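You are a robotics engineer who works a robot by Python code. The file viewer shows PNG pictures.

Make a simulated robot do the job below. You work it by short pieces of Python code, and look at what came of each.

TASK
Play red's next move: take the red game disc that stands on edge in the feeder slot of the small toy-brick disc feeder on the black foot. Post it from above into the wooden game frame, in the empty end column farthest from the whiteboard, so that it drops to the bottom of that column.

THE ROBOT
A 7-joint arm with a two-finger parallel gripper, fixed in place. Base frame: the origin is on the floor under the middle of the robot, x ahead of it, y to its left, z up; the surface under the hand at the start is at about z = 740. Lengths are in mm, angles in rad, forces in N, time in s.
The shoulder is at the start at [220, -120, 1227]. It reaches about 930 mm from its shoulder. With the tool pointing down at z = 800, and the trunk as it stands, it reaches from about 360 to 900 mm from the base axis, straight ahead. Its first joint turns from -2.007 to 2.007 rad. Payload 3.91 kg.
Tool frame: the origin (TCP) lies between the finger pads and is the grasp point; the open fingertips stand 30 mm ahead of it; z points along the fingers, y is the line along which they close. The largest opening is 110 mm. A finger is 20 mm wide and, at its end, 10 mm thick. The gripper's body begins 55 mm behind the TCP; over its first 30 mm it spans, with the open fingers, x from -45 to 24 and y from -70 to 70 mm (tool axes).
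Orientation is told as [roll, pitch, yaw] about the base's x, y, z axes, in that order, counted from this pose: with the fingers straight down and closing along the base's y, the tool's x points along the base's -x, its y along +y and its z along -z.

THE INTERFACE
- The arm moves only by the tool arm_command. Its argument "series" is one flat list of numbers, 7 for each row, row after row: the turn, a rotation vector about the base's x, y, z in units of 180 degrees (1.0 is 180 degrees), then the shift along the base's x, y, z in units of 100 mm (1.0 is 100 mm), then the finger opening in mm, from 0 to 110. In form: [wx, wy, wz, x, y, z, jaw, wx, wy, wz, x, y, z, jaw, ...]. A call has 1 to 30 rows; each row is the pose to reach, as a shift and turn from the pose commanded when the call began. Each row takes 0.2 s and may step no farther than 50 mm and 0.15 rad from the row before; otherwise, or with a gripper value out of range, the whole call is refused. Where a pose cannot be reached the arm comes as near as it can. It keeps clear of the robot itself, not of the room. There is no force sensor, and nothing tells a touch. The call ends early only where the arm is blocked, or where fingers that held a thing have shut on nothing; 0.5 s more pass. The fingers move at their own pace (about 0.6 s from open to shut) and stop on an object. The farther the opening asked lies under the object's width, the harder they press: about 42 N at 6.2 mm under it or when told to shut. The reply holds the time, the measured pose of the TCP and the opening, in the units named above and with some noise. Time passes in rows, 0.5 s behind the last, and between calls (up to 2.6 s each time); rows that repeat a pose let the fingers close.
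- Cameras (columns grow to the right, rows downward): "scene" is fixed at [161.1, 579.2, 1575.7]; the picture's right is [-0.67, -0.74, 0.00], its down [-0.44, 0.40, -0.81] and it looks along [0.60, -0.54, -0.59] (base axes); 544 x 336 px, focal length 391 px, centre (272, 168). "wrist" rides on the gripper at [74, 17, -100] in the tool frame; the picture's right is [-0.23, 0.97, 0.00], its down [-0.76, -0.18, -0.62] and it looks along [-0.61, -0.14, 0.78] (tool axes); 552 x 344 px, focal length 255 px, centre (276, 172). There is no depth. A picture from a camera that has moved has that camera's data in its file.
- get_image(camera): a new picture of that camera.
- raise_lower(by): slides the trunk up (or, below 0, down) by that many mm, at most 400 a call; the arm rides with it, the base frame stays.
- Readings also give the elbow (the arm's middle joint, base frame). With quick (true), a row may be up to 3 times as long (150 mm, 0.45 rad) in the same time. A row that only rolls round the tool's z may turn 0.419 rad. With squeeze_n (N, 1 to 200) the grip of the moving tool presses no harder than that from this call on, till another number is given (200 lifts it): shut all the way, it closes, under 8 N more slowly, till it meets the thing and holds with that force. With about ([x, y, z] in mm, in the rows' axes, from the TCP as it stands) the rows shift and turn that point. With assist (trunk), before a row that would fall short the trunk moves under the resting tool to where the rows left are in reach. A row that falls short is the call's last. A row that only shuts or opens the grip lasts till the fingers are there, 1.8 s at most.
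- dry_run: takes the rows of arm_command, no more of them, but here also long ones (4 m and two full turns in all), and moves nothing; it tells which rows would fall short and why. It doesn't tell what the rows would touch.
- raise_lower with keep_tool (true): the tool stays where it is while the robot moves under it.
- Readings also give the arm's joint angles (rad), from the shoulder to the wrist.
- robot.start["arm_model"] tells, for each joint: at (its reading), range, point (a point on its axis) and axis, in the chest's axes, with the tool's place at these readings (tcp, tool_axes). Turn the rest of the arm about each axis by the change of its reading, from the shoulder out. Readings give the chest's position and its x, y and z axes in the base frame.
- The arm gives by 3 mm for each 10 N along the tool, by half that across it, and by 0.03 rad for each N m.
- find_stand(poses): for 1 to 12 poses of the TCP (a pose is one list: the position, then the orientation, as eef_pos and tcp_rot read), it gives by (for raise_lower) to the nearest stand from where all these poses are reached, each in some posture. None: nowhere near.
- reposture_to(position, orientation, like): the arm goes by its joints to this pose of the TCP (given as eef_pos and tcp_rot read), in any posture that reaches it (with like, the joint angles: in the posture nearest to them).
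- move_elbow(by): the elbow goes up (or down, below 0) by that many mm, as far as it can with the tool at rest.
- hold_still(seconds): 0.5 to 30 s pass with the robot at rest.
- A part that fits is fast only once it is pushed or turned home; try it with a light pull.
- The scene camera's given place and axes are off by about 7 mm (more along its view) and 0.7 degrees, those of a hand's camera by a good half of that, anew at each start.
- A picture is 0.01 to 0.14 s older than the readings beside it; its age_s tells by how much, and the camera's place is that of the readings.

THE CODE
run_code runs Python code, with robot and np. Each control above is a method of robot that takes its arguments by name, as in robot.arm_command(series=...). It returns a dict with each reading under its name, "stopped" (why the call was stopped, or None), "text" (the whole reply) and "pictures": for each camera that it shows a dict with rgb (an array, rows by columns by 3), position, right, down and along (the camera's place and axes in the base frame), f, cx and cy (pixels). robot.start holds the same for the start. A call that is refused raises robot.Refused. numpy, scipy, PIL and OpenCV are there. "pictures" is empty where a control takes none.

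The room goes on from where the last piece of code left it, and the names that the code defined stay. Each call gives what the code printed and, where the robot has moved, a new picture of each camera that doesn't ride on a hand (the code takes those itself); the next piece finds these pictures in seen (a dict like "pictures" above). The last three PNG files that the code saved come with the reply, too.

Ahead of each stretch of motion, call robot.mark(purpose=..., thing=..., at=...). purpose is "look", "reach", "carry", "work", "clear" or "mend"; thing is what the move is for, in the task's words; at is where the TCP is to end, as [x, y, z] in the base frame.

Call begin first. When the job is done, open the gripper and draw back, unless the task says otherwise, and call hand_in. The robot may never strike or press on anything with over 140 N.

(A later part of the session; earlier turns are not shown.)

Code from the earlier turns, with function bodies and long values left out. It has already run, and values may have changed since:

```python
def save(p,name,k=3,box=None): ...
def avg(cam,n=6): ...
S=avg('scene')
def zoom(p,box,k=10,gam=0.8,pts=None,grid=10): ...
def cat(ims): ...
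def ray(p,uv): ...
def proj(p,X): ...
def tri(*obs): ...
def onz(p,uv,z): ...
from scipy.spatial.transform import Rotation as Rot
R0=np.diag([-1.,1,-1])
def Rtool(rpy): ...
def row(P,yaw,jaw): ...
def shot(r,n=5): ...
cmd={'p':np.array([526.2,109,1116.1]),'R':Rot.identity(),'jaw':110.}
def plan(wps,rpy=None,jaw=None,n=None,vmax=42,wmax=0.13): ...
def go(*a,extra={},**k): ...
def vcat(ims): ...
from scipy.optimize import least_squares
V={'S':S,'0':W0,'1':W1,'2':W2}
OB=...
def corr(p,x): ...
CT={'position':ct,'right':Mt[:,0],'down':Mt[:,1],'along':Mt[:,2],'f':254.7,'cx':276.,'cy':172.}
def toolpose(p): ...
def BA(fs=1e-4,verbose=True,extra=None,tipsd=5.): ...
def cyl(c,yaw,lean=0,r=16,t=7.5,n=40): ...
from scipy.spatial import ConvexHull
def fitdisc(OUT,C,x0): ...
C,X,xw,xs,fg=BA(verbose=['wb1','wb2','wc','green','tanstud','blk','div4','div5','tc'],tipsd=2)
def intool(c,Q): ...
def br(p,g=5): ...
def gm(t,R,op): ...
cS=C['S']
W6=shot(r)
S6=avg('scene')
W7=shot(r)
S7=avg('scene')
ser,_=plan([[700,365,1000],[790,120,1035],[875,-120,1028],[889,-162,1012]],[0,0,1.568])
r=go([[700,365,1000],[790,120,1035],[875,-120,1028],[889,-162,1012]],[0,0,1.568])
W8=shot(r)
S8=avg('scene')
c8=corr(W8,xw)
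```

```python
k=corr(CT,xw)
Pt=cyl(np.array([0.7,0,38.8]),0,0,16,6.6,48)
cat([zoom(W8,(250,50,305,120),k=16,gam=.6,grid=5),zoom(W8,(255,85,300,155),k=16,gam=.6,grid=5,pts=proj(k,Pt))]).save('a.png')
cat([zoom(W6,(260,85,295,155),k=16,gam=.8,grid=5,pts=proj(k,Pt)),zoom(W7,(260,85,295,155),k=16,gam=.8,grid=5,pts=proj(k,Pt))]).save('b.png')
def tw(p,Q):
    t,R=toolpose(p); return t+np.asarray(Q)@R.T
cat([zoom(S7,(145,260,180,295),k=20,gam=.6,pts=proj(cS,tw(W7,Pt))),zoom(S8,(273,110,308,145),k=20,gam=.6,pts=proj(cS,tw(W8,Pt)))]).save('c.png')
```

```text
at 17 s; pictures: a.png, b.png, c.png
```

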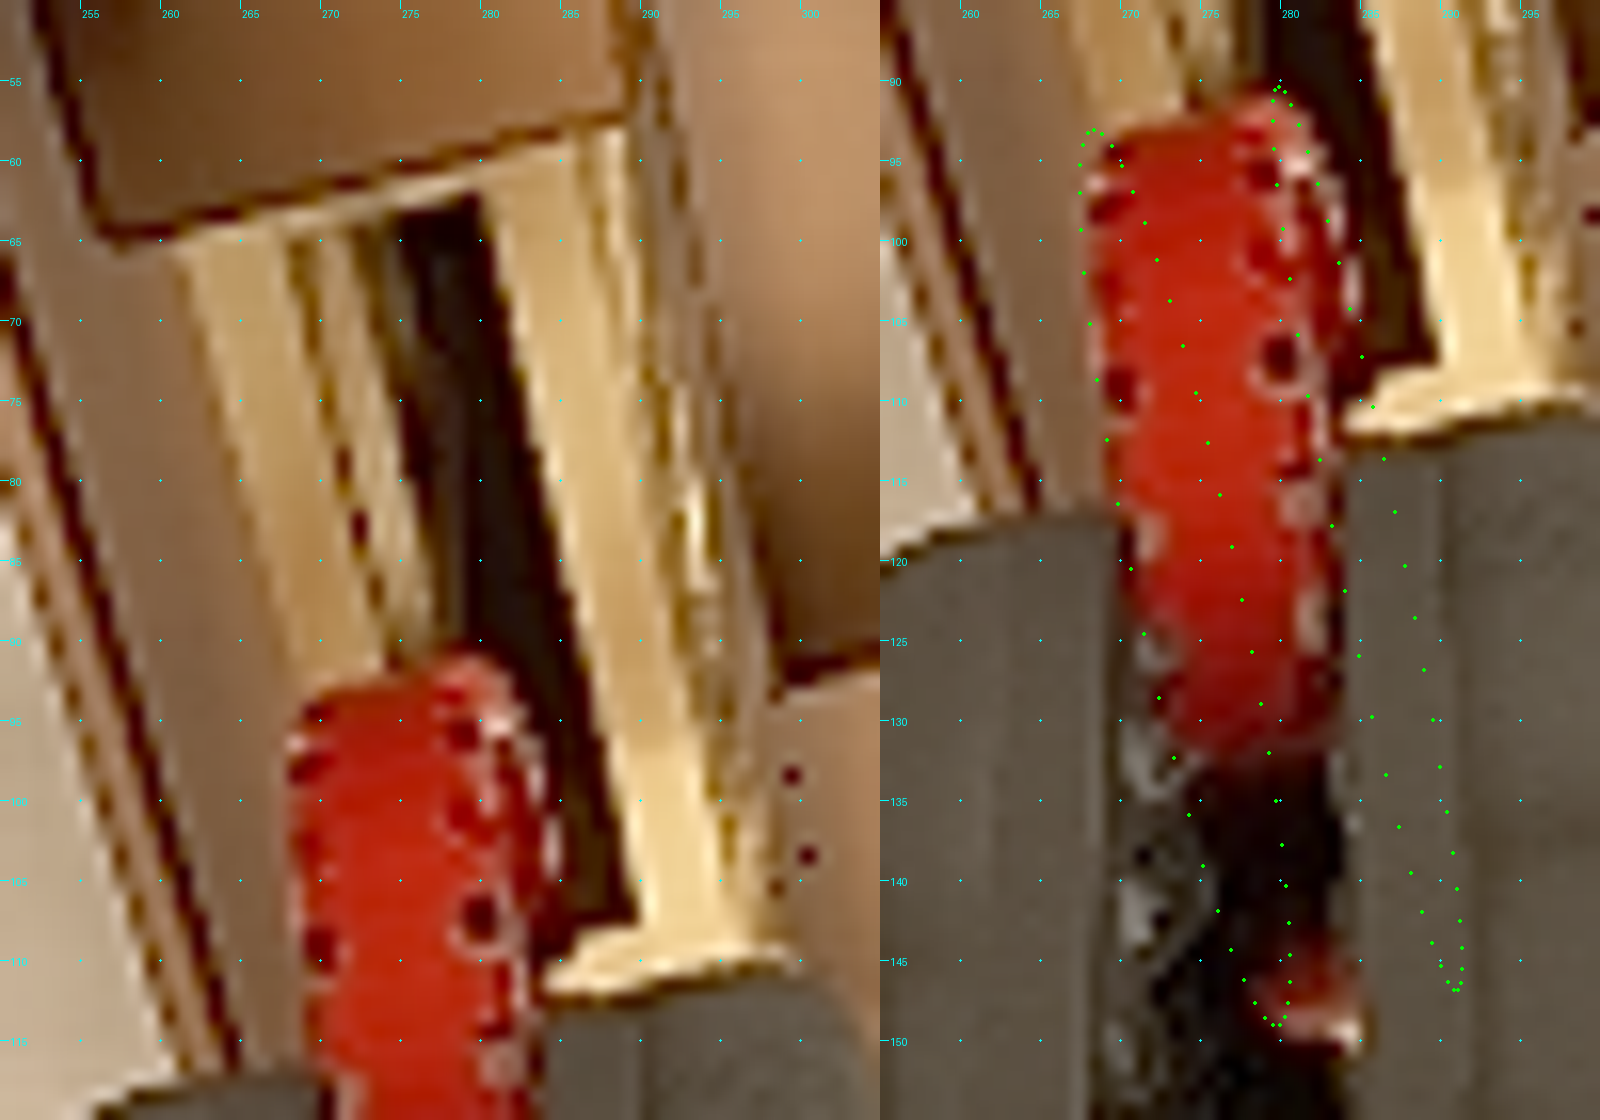

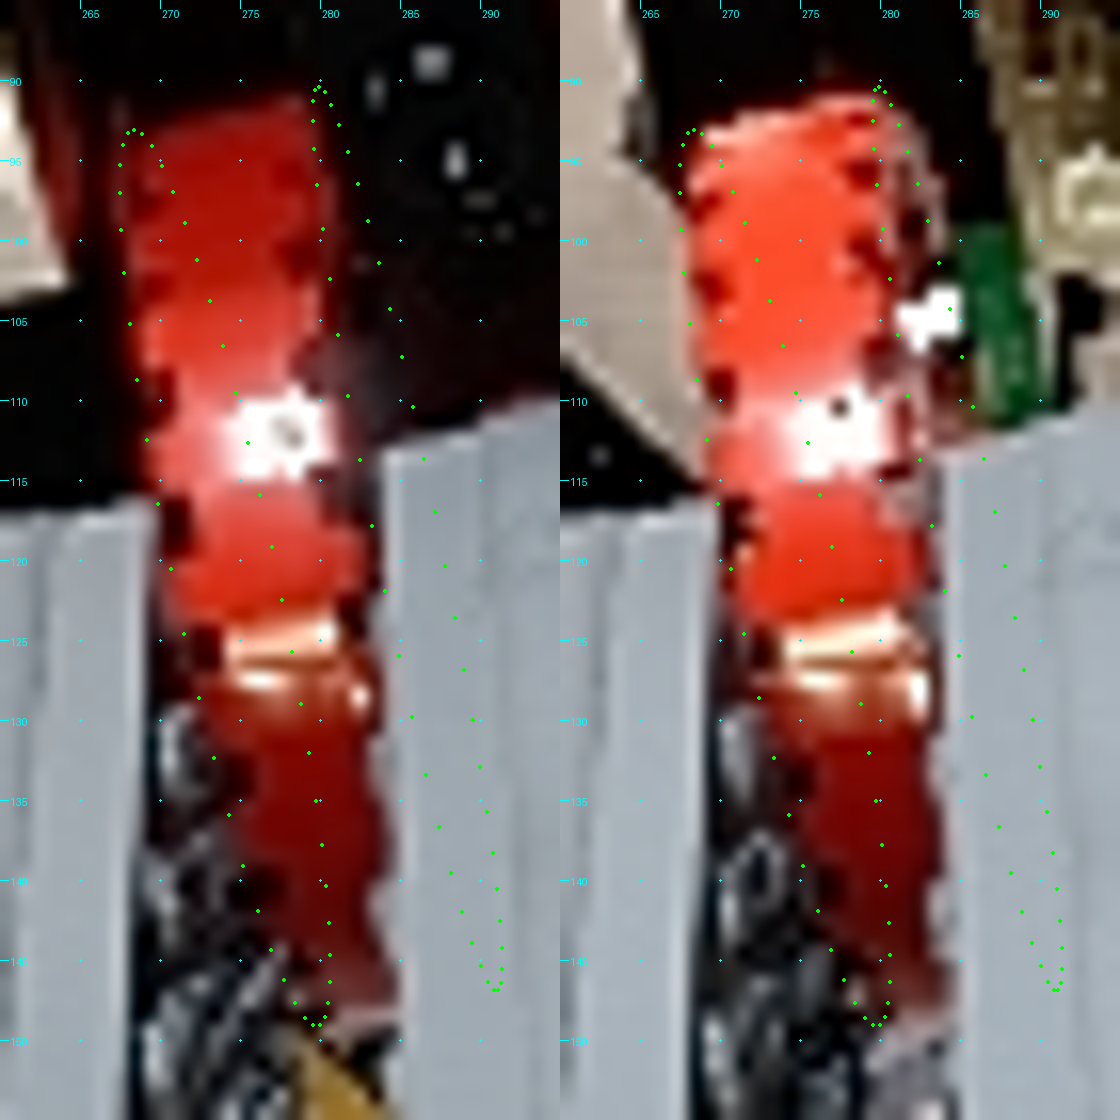

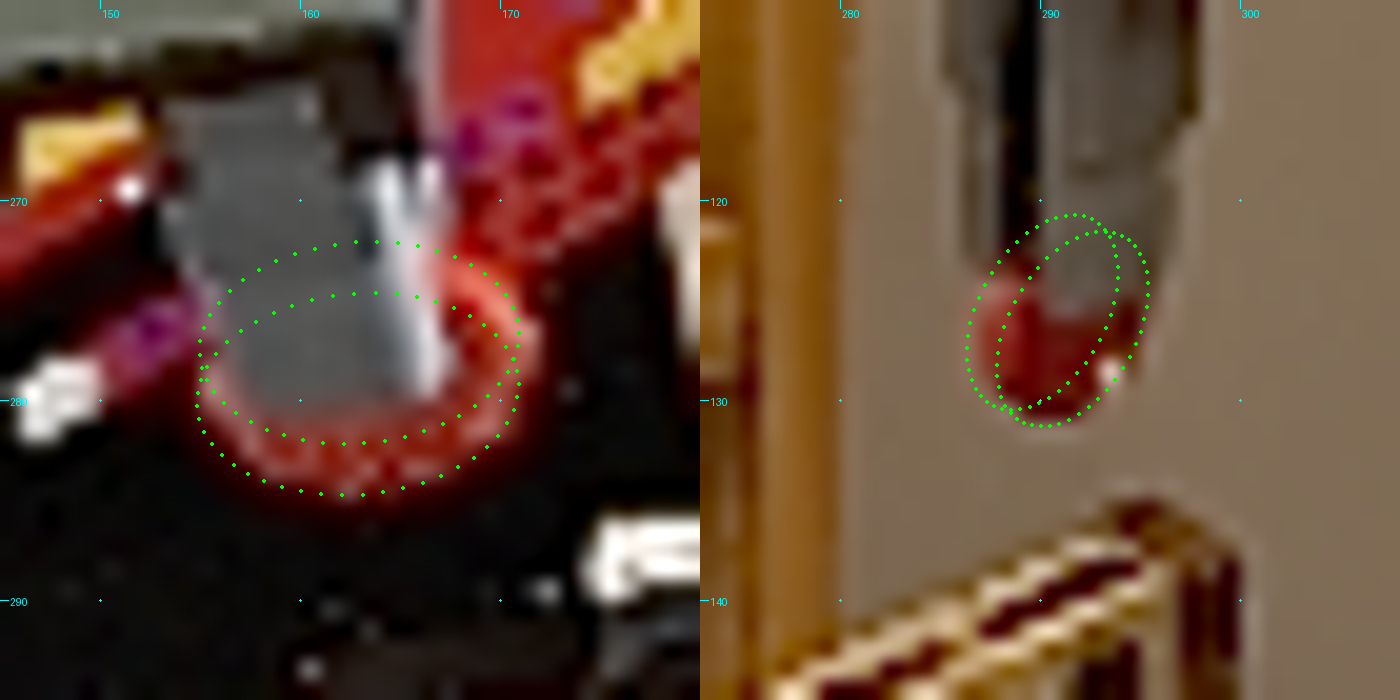

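```python
V.pop('4',None); V['8']=W8
OB['div4']['8']=(284.8,110.3); OB['div5']['8']=(273.6,62.2); OB['bowl']['8']=(373.7,209.3)
OB['d9']['8']=(497.3,115.3);OB['d10']['8']=(492.3,134.7);OB['d6']['8']=(523.5,108.7);OB['d7']['8']=(517.3,128.7);OB['d8']['8']=(511.5,146.5)
C,X,xw,xs,fg=BA(verbose=['div0','div1','div2','div3','div4','div5','bowl','d6','d7','d8','d9','d10','tc'],tipsd=2)
zt=X['div4'][2]
for z in (zt,zt+2):
    q=np.array([onz(C['8'],uv,z) for uv in [(267.8,64.7),(280,61.9),(290,107.6),(273.6,89),(261.3,65.5),(267.9,92)]]);print(q); print(np.array([intool(C['8'],a) for a in q]))
t,R=toolpose(W8); print(t,np.round(Rot.from_matrix(R@R0).as_euler('xyz'),4).tolist())
```

```text
cost 38.99801235432514 wrist [-1.3083, 0.7515, 10.0381, -0.0015, -0.007, 0.0002, 0.0] +- [0.2373, 1.0987, 1.4135, 0.0018, 0.0015, 0.0014, 0.0001] scene [3.786, -5.6109, -2.4816, -0.0074, 0.0007, -0.013, 0.0] finger [ 9.55  0.75 29.01  0.19]
[[ 0.26 -0.74  0.66  0.37 -0.51 -0.16]
 [ 0.96  0.39 -1.02  0.14  1.05  0.22]
 [-0.21 -0.24  0.19  0.37 -0.22 -0.56]
 [-0.22 -0.23 -0.8   0.06  0.49 -0.17]
 [-0.42 -0.26 -0.06 -0.67 -0.95  0.39]]
div0 [889.09   3.62 923.36] [1.17 0.87 1.99] {'S': [-0.0, -0.2], '0': [0.0, -0.1]}
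div1 [889.18 -32.47 923.37] [1.17 0.9  1.99] {'S': [-0.0, -0.0], '0': [0.0, -0.0]}
div2 [888.73 -69.62 923.37] [1.19 0.95 1.99] {'S': [0.1, 0.0], '0': [0.0, 0.0]}
div3 [ 888.95 -106.48  923.36] [1.21 1.   1.99] {'S': [0.1, -0.0], '0': [0.1, 0.0]}
div4 [ 889.38 -143.72  923.33] [0.72 0.77 1.97] {'S': [0.1, -0.0], '0': [-0.1, 0.1], '8': [0.0, 0.1]}
div5 [ 889.25 -179.82  923.43] [0.74 0.74 1.98] {'S': [-0.3, 0.2], '0': [0.4, 0.1], '8': [0.0, -0.2]}
bowl [773.67 189.25 747.78] [0.75 0.72 2.09] {'0': [-0.2, -0.0], '1': [-0.1, 0.0], 'S': [-0.0, 0.2], '8': [-0.0, 0.2]}
d6 [558.3   15.51 750.02] [0.71 0.72 1.94] {'0': [0.1, -0.1], '1': [0.0, 0.1], 'S': [0.0, -0.1], '8': [0.0, -0.0]}
d7 [555.6   50.68 749.82] [0.69 0.7  1.95] {'0': [0.1, 0.0], '1': [-0.0, -0.0], 'S': [-0.0, -0.1], '8': [0.1, 0.0]}
d8 [553.    85.8  749.44] [0.67 0.68 1.97] {'0': [0.0, 0.2], '1': [-0.1, 0.0], 'S': [-0.0, -0.0], '8': [0.2, 0.2]}
d9 [593.86  17.45 750.68] [0.72 0.72 1.94] {'0': [0.1, -0.1], '1': [0.0, -0.2], 'S': [0.2, -0.1], '8': [-0.3, -0.1]}
d10 [591.31  52.72 750.28] [0.69 0.7  1.95] {'0': [0.1, -0.2], '1': [0.1, -0.0], 'S': [0.2, -0.2], '8': [-0.2, -0.1]}
tc [ 491.27 -248.92  737.65] [0.97 2.04 2.39] {'0': [-0.1, -0.0], '1': [0.0, -0.1], 'S': [-0.1, -0.2]}
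[[ 893.55 -179.06  923.33]
 [ 885.04 -178.89  923.33]
 [ 885.08 -144.99  923.33]
 [ 893.74 -161.79  923.33]
 [ 898.01 -179.59  923.33]
 [ 898.31 -160.61  923.33]]
[[ 18.91  -4.13  88.56]
 [ 18.76   4.38  88.57]
 [-15.13   4.44  88.51]
 [  1.65  -4.27  88.52]
 [ 19.43  -8.59  88.55]
 [  0.45  -8.84  88.52]]
[[ 893.35 -179.59  925.33]
 [ 884.94 -179.42  925.33]
 [ 884.97 -145.9   925.33]
 [ 893.54 -162.51  925.33]
 [ 897.76 -180.11  925.33]
 [ 898.06 -161.34  925.33]]
[[ 19.45  -3.93  86.56]
 [ 19.3    4.48  86.57]
 [-14.22   4.55  86.51]
 [  2.37  -4.07  86.53]
 [ 19.96  -8.34  86.55]
 [  1.18  -8.59  86.52]]
[ 889.16 -159.79 1011.86] [0.0025, 0.0027, 1.5693]
at 17 s; pictures: none, as the robot has not moved
```

```python
r=go([[889.0,-162.7,982.5]],n=4)
W9=shot(r); S9=avg('scene'); c9=corr(W9,xw); t,R=toolpose(W9); print(t,np.round(Rot.from_matrix(R@R0).as_euler('xyz'),4).tolist())
F8=[(267.8,64.7),(280,61.9),(290,107.6),(273.6,89),(261.3,65.5),(267.9,92),(256.2,65.7),(251.7,47.3),(286,38.7)]
FW=np.array([onz(C['8'],uv,zt) for uv in F8])
cat([zoom(W9,(245,40,310,130),k=13,gam=.6,grid=5,pts=proj(c9,FW)),zoom(W8,(245,30,310,120),k=13,gam=.6,grid=5,pts=F8)]).save('a.png')
zoom(S9,(270,110,315,155),k=16,gam=.7).save('b.png')
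```

```text
None t: 17.9
eef_pos: [890.6, -164.3, 982.5]
tcp_rot: [0.004, 0.003, 1.567]
opening: 5.6
joint angles: [0.309, 1.091, 0.586, 0.962, -0.553, 1.225, -1.37]
elbow: [562.6, -204.7, 1276.9]
joints allow a turn about the tool's z of: [4.887, -1.745]
trunk travel left (down, up): [-702.0, 288.0]
chest position: [221.9, -0.3, 1126.0]
chest axes: [[1.0, 0.0, -0.0013], [0.0, 1.0, 0.0006], [0.0013, -0.0006, 1.0]]
[ 889.4  -162.63  984.05] [0.0021, 0.0016, 1.5666]
at 18 s; pictures: scene, a.png, b.png
```

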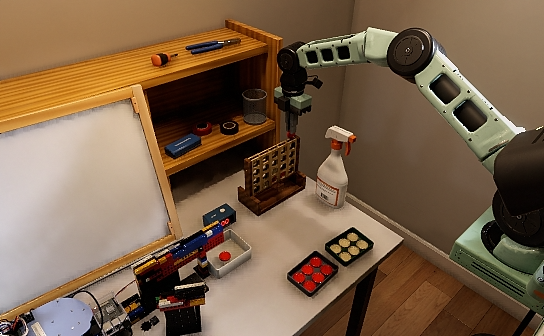

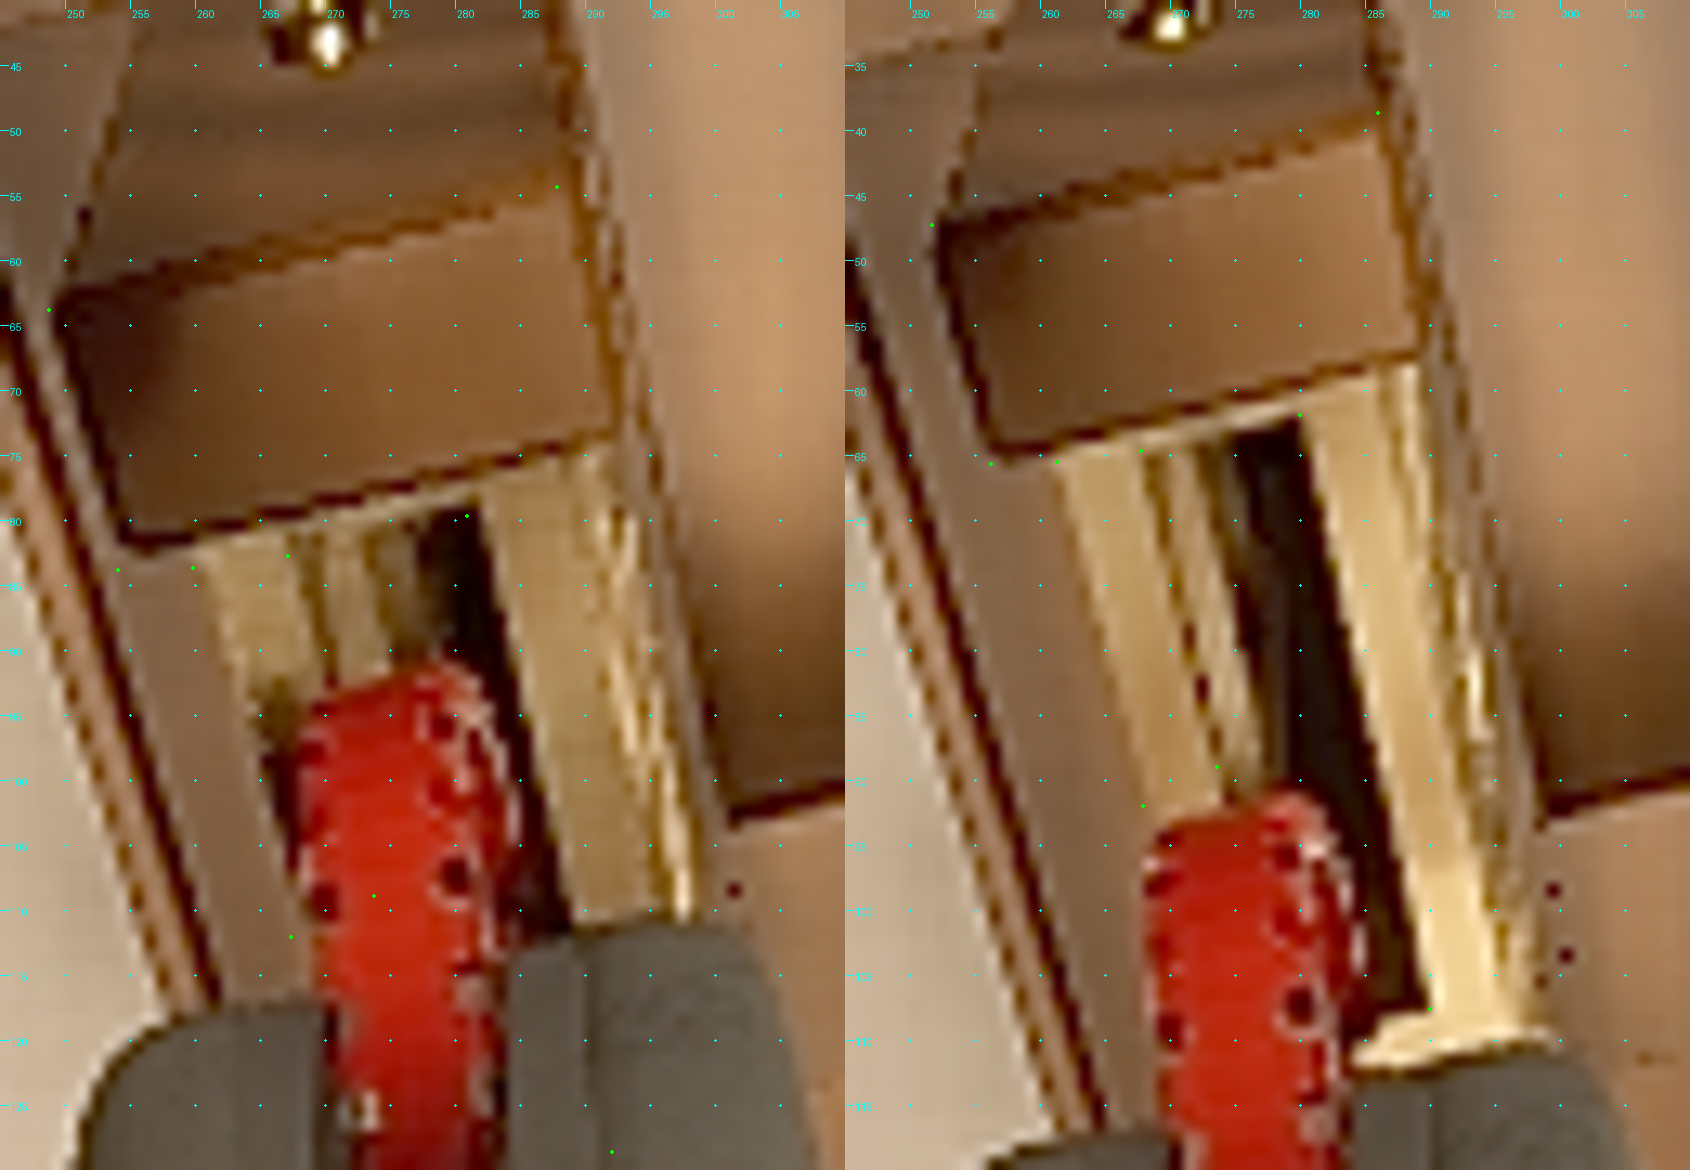

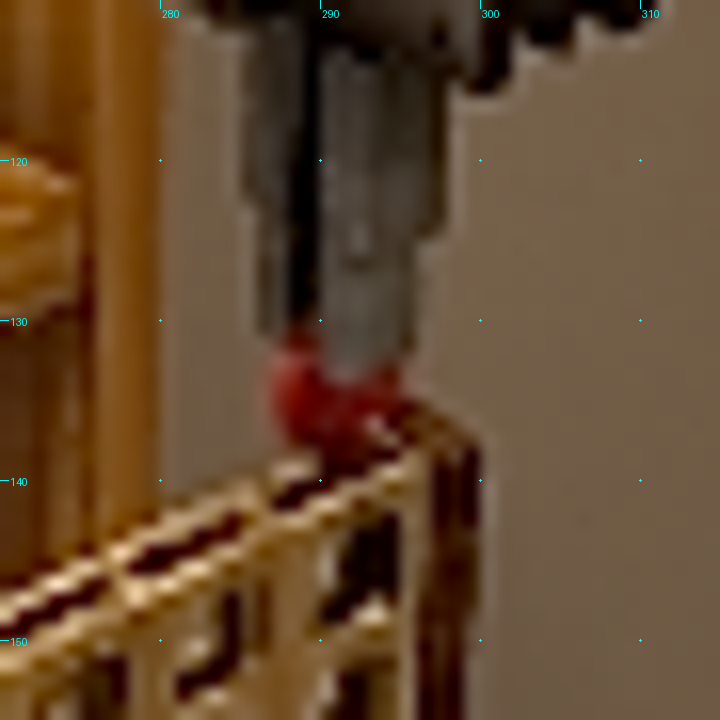

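```python
k=corr(CT,xw)
for z in (58.5,60.5):
    print(np.array([onz(k,uv,z) for uv in [(267.7,81.3),(281.8,78.5),(288.9,111.3),(270,92)]]))
# disc in tool frame
def resd(x):
    P_=cyl(np.array([x[0],x[1],x[2]]),0,x[3],16,x[4],120); h=ConvexHull(proj(k,P_)).equations
    uv=np.array([(273,92.2),(278,91),(267.8,98),(268.3,107),(269.2,114),(283.8,99),(285,105),(282,149.3)])
    return np.r_[(uv@h[:,:2].T+h[:,2]).max(1)/.3,(x[2]-39)/.8,x[3]/.03,(x[4]-6.7)/.5]
s_=least_squares(resd,[.5,0,38.8,0,6.6]);print(np.round(s_.x,3).tolist(),s_.fun)
```

```text
[[17.84 -3.54 58.5 ]
 [17.52  4.95 58.5 ]
 [-3.78  4.85 58.5 ]
 [11.23 -3.81 58.5 ]]
[[17.18 -3.77 60.5 ]
 [16.86  4.83 60.5 ]
 [-4.72  4.73 60.5 ]
 [10.49 -4.04 60.5 ]]
[1.06, 0.22, 38.532, 0.011, 6.633] [ 0.15  0.37 -0.53  0.06  0.4   0.49 -0.55  0.55 -0.59  0.36 -0.13]
at 18 s; pictures: none, as the robot has not moved
```

```python
robot.mark(purpose='carry',thing='red game disc into the end column farthest from the whiteboard',at=[888.7,-162,960])
r=go([[888.7,-162.0,973]],n=3)
W10=shot(r); c10=corr(W10,xw); t,R=toolpose(W10); print(t,np.round(Rot.from_matrix(R@R0).as_euler('xyz'),4).tolist())
S10=avg('scene')
cat([zoom(W10,(245,50,310,130),k=13,gam=.6,grid=5,pts=proj(c10,FW)),zoom(S10,(270,110,315,155),k=16,gam=.7)]).save('a.png')
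```

```text
None t: 19.5
eef_pos: [890.5, -163.6, 972.9]
tcp_rot: [0.002, 0.003, 1.567]
opening: 5.6
joint angles: [0.309, 1.096, 0.581, 0.979, -0.557, 1.201, -1.363]
elbow: [565.7, -211.1, 1273.7]
joints allow a turn about the tool's z of: [4.887, -1.745]
trunk travel left (down, up): [-702.0, 288.0]
chest position: [221.9, -0.3, 1126.0]
chest axes: [[1.0, 0.0, -0.0013], [0.0, 1.0, 0.0006], [0.0013, -0.0006, 1.0]]
[ 888.8  -161.42  973.65] [0.0014, 0.0044, 1.5662]
at 20 s; pictures: scene, a.png
```

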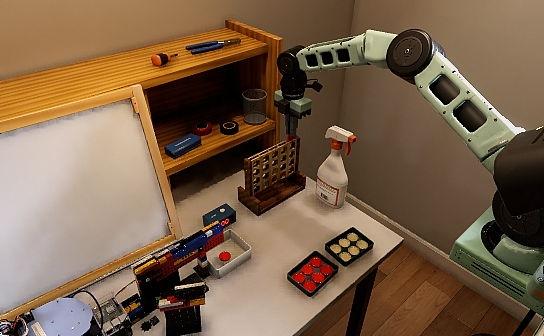

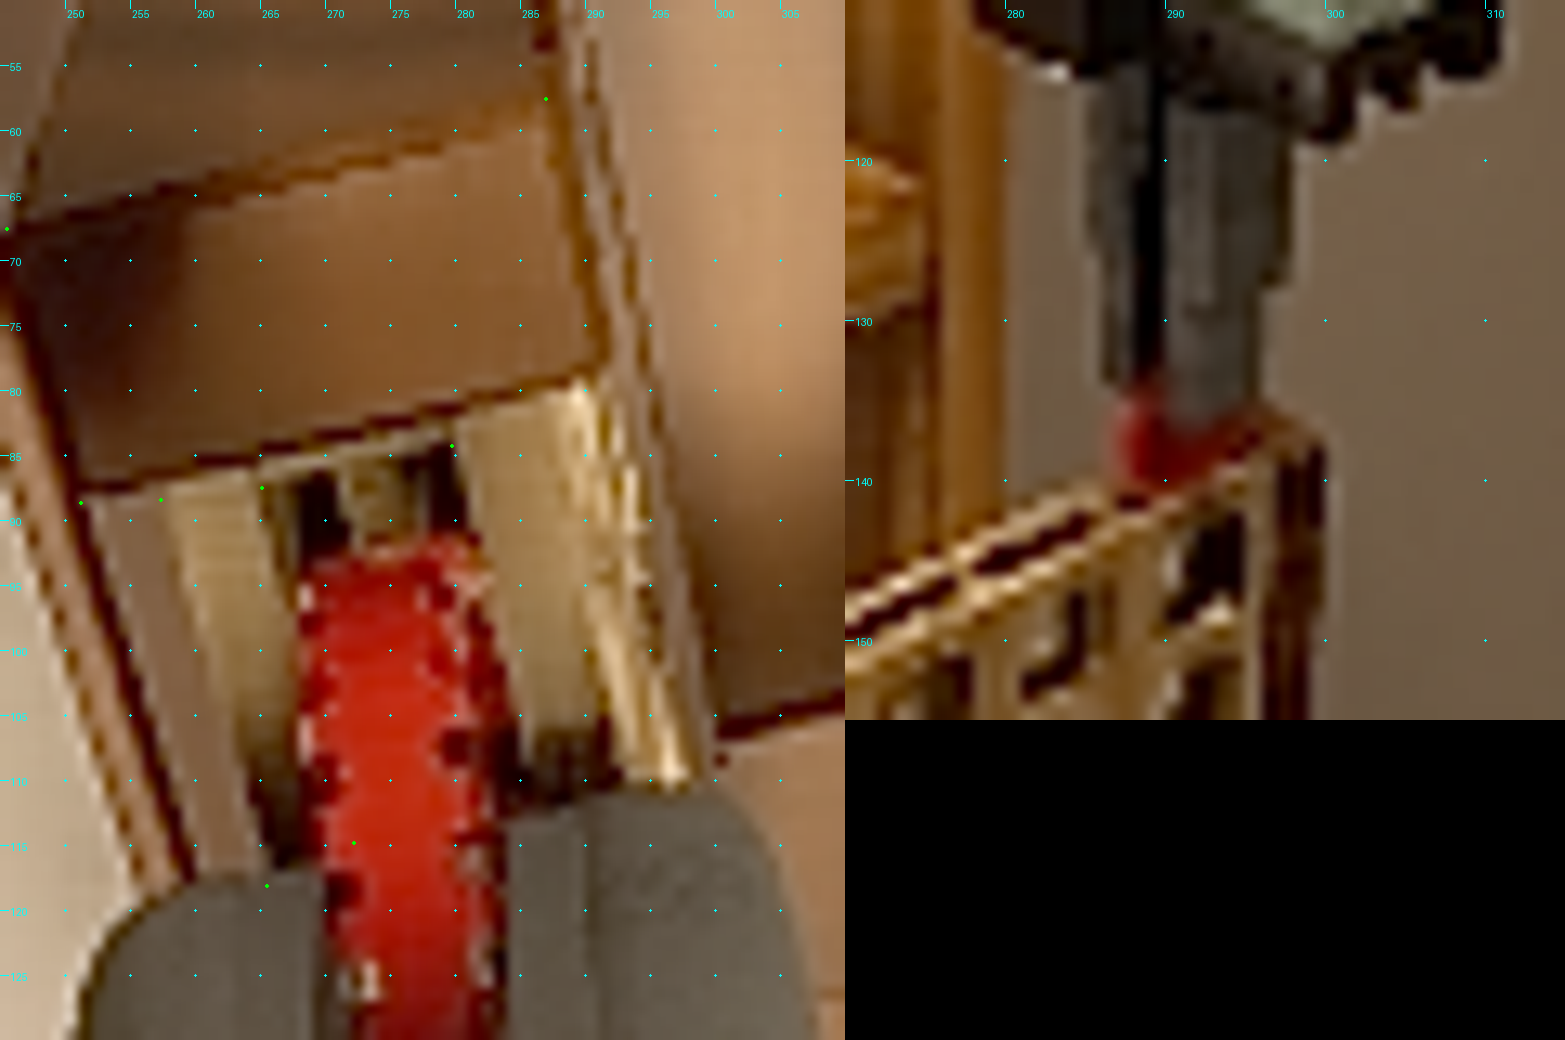

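```python
q=np.array([onz(k,uv,49.5) for uv in [(265.2,87),(279.8,83.7),(284.8,105.5)]]); print(q)
dy=-((q[:2,0].mean()-17)-1.05); dx=-(q[:2,1].mean()-0.22); print(dx,dy)
r=go([[888.7+np.clip(dx,-.6,.6),-162.0+np.clip(dy,-.6,.6),960.5]],n=3)
W11=shot(r); c11=corr(W11,xw); print(toolpose(W11)[0])
S11=avg('scene')
cat([zoom(W11,(240,55,310,135),k=13,gam=.6,grid=5,pts=proj(c11,FW)),zoom(S11,(270,110,315,155),k=16,gam=.7)]).save('a.png')
```

```text
[[18.   -4.67 49.5 ]
 [17.93  3.77 49.5 ]
 [ 4.63  3.78 49.5 ]]
0.6700285184516173 0.0857801868866439
None t: 20.4
eef_pos: [889.6, -161.8, 962.0]
tcp_rot: [0.002, 0.003, 1.567]
opening: 5.6
joint angles: [0.304, 1.114, 0.576, 0.977, -0.559, 1.187, -1.361]
elbow: [566.9, -205.8, 1264.7]
joints allow a turn about the tool's z of: [4.887, -1.745]
trunk travel left (down, up): [-702.0, 288.0]
chest position: [221.6, -0.3, 1126.2]
chest axes: [[1.0, 0.0, -0.0011], [0.0, 1.0, 0.0006], [0.0011, -0.0006, 1.0]]
[ 889.03 -160.84  962.9 ]
at 20 s; pictures: scene, a.png
```

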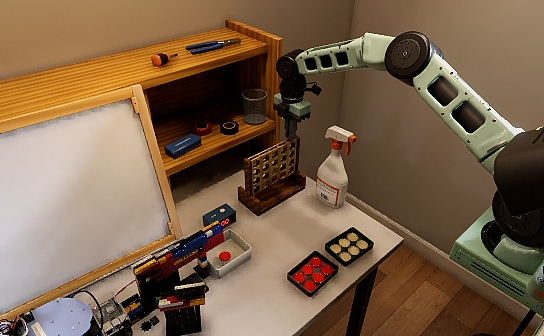

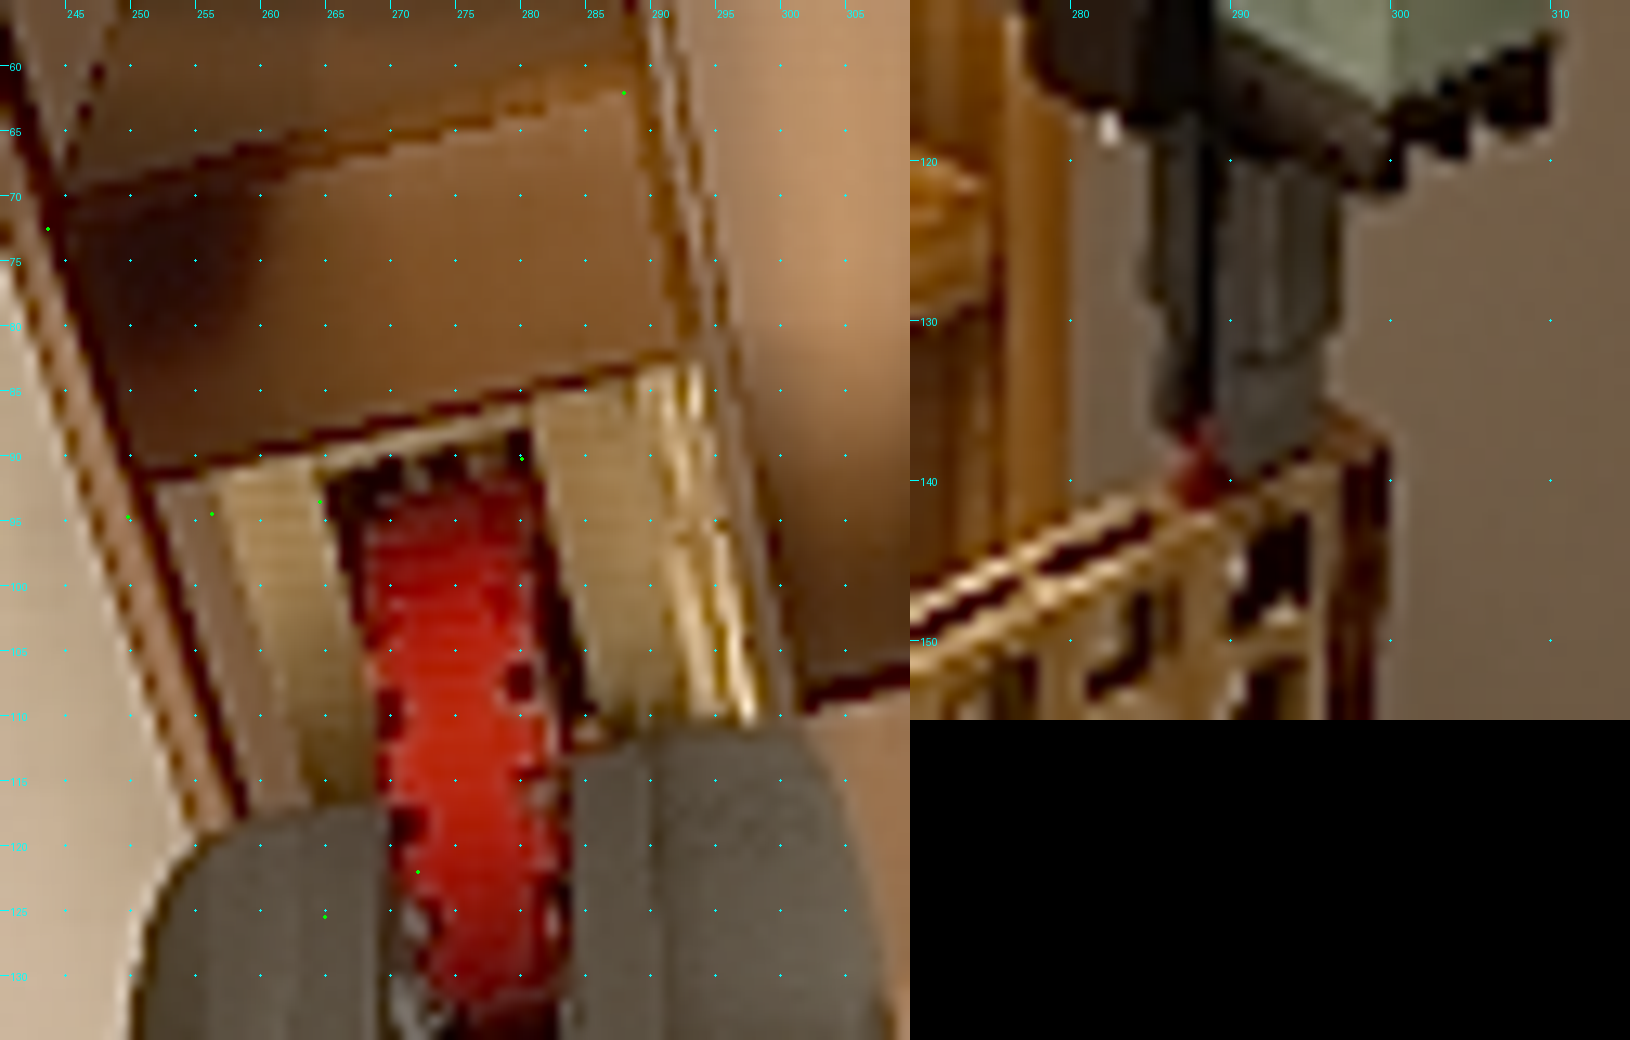

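```python
robot.mark(purpose='clear',thing='red game disc',at=[889.3,-162,960.5])
r=go([cmd['p']],jaw=30,n=1)
W12=shot(r); S12=avg('scene')
cat([zoom(W12,(230,40,330,160),k=8,gam=.6),zoom(S12,(232,110,312,220),k=10,gam=.7)]).save('a.png')
```

```text
None t: 21.1
eef_pos: [889.9, -162.5, 959.9]
tcp_rot: [0.004, 0.001, 1.567]
opening: 29.6
joint angles: [0.305, 1.115, 0.576, 0.981, -0.559, 1.183, -1.361]
elbow: [562.7, -209.2, 1264.6]
joints allow a turn about the tool's z of: [4.887, -1.745]
trunk travel left (down, up): [-702.0, 288.0]
chest position: [221.9, -0.3, 1125.9]
chest axes: [[1.0, 0.0, -0.0013], [0.0, 1.0, 0.0006], [0.0013, -0.0006, 1.0]]
at 21 s; pictures: scene, a.png
```

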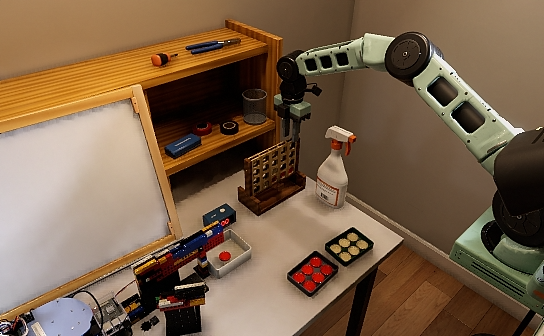

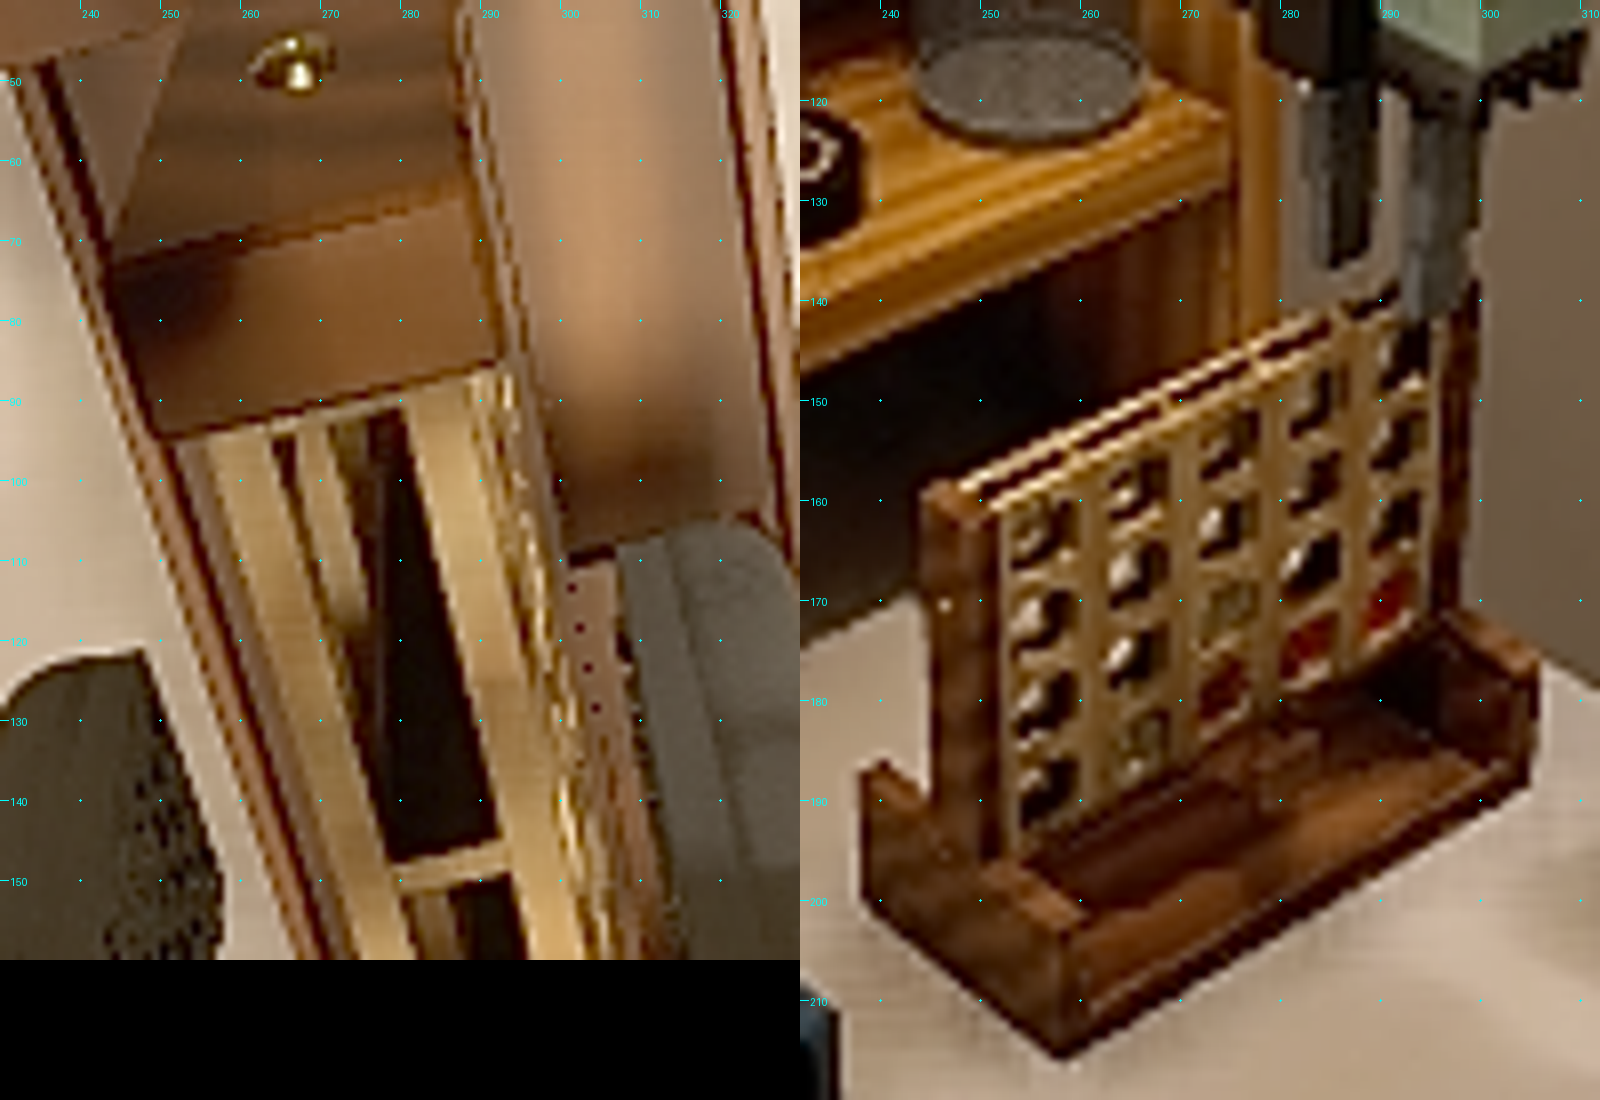

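```python
robot.mark(purpose='clear',thing='wooden game frame',at=[820,-125,1090])
r=go([[885,-160,1010],[820,-125,1090]],jaw=80)
S13=avg('scene'); save(S13,'s.png')
cat([zoom(S,(232,125,312,220),k=8),zoom(S13,(232,125,312,220),k=8)]).save('a.png')
```

```text
None t: 22.8
eef_pos: [821.8, -124.1, 1090.4]
tcp_rot: [0.002, 0.001, 1.567]
opening: 79.6
joint angles: [0.36, 0.775, 0.635, 1.278, -0.457, 1.232, -1.279]
elbow: [497.7, -198.3, 1377.5]
joints allow a turn about the tool's z of: [5.061, -1.92]
trunk travel left (down, up): [-702.0, 288.0]
chest position: [221.7, -0.3, 1126.0]
chest axes: [[1.0, 0.0, -0.0012], [0.0, 1.0, 0.0006], [0.0012, -0.0006, 1.0]]
at 23 s; pictures: scene, s.png, a.png
```

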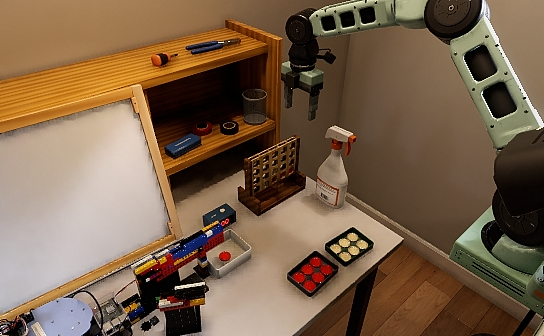

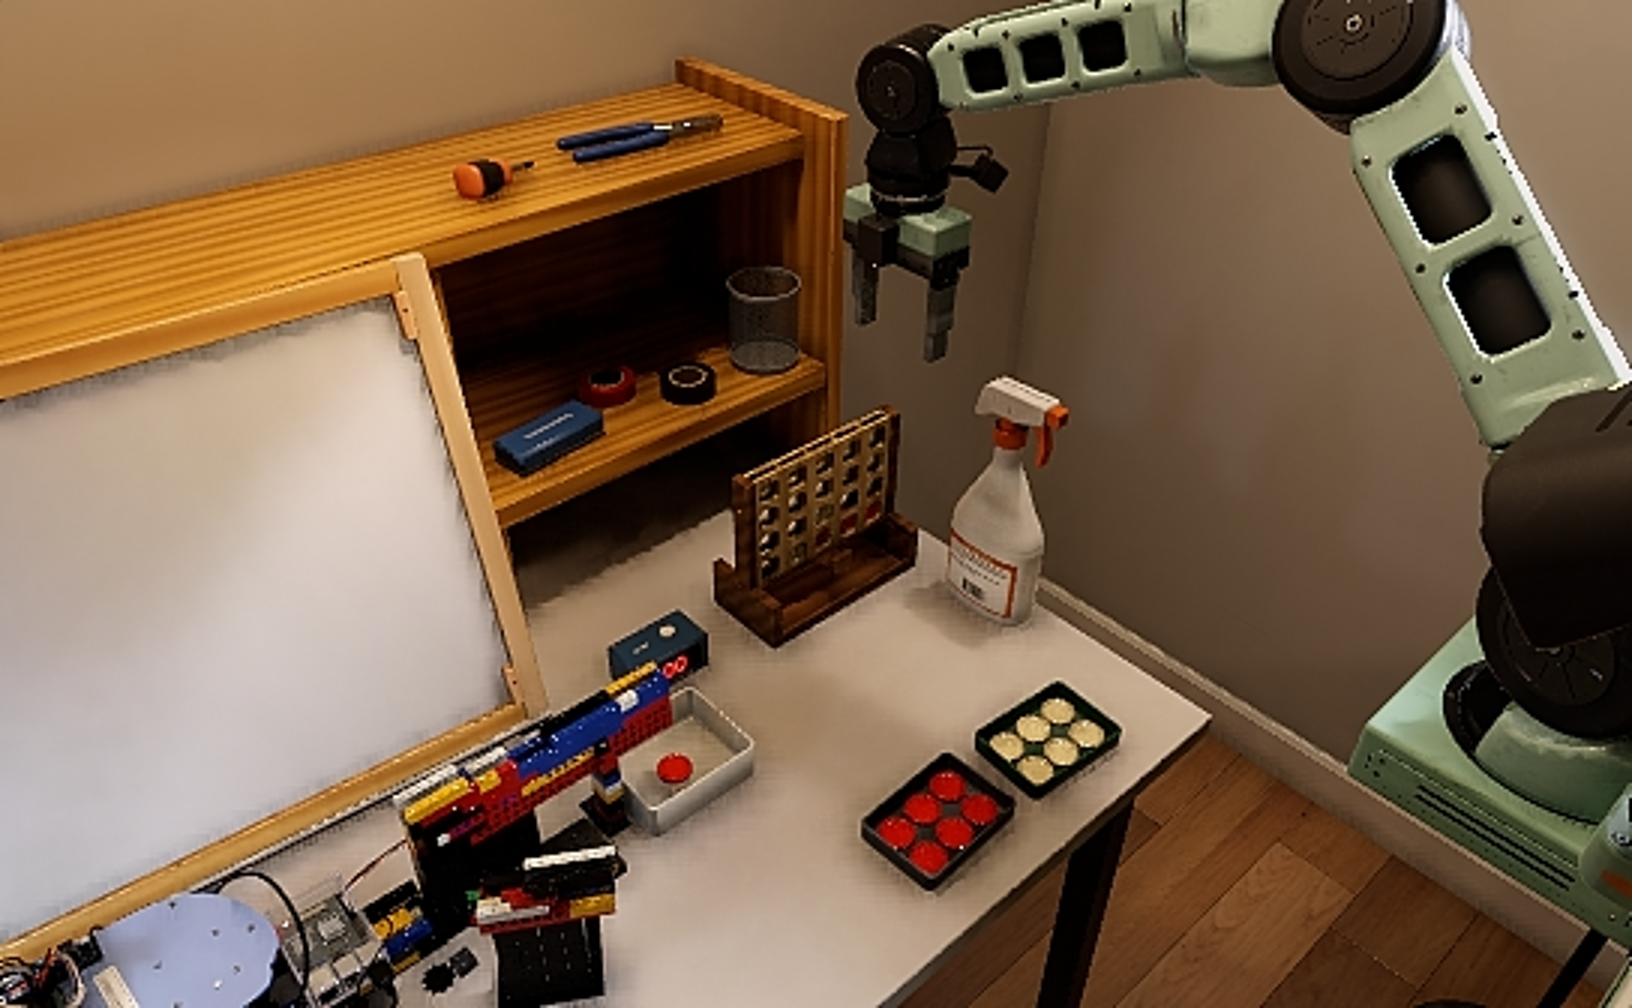

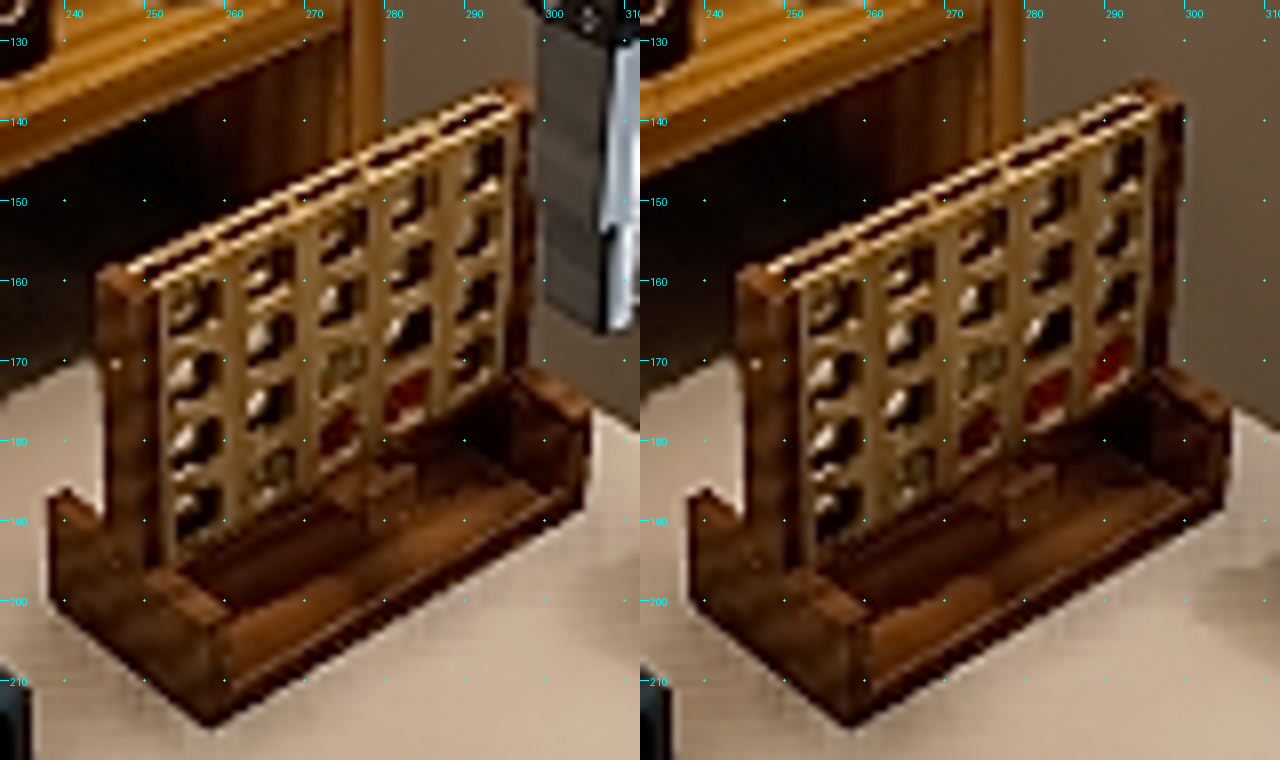

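Request:
hand_in()

```text
Handed in.
```

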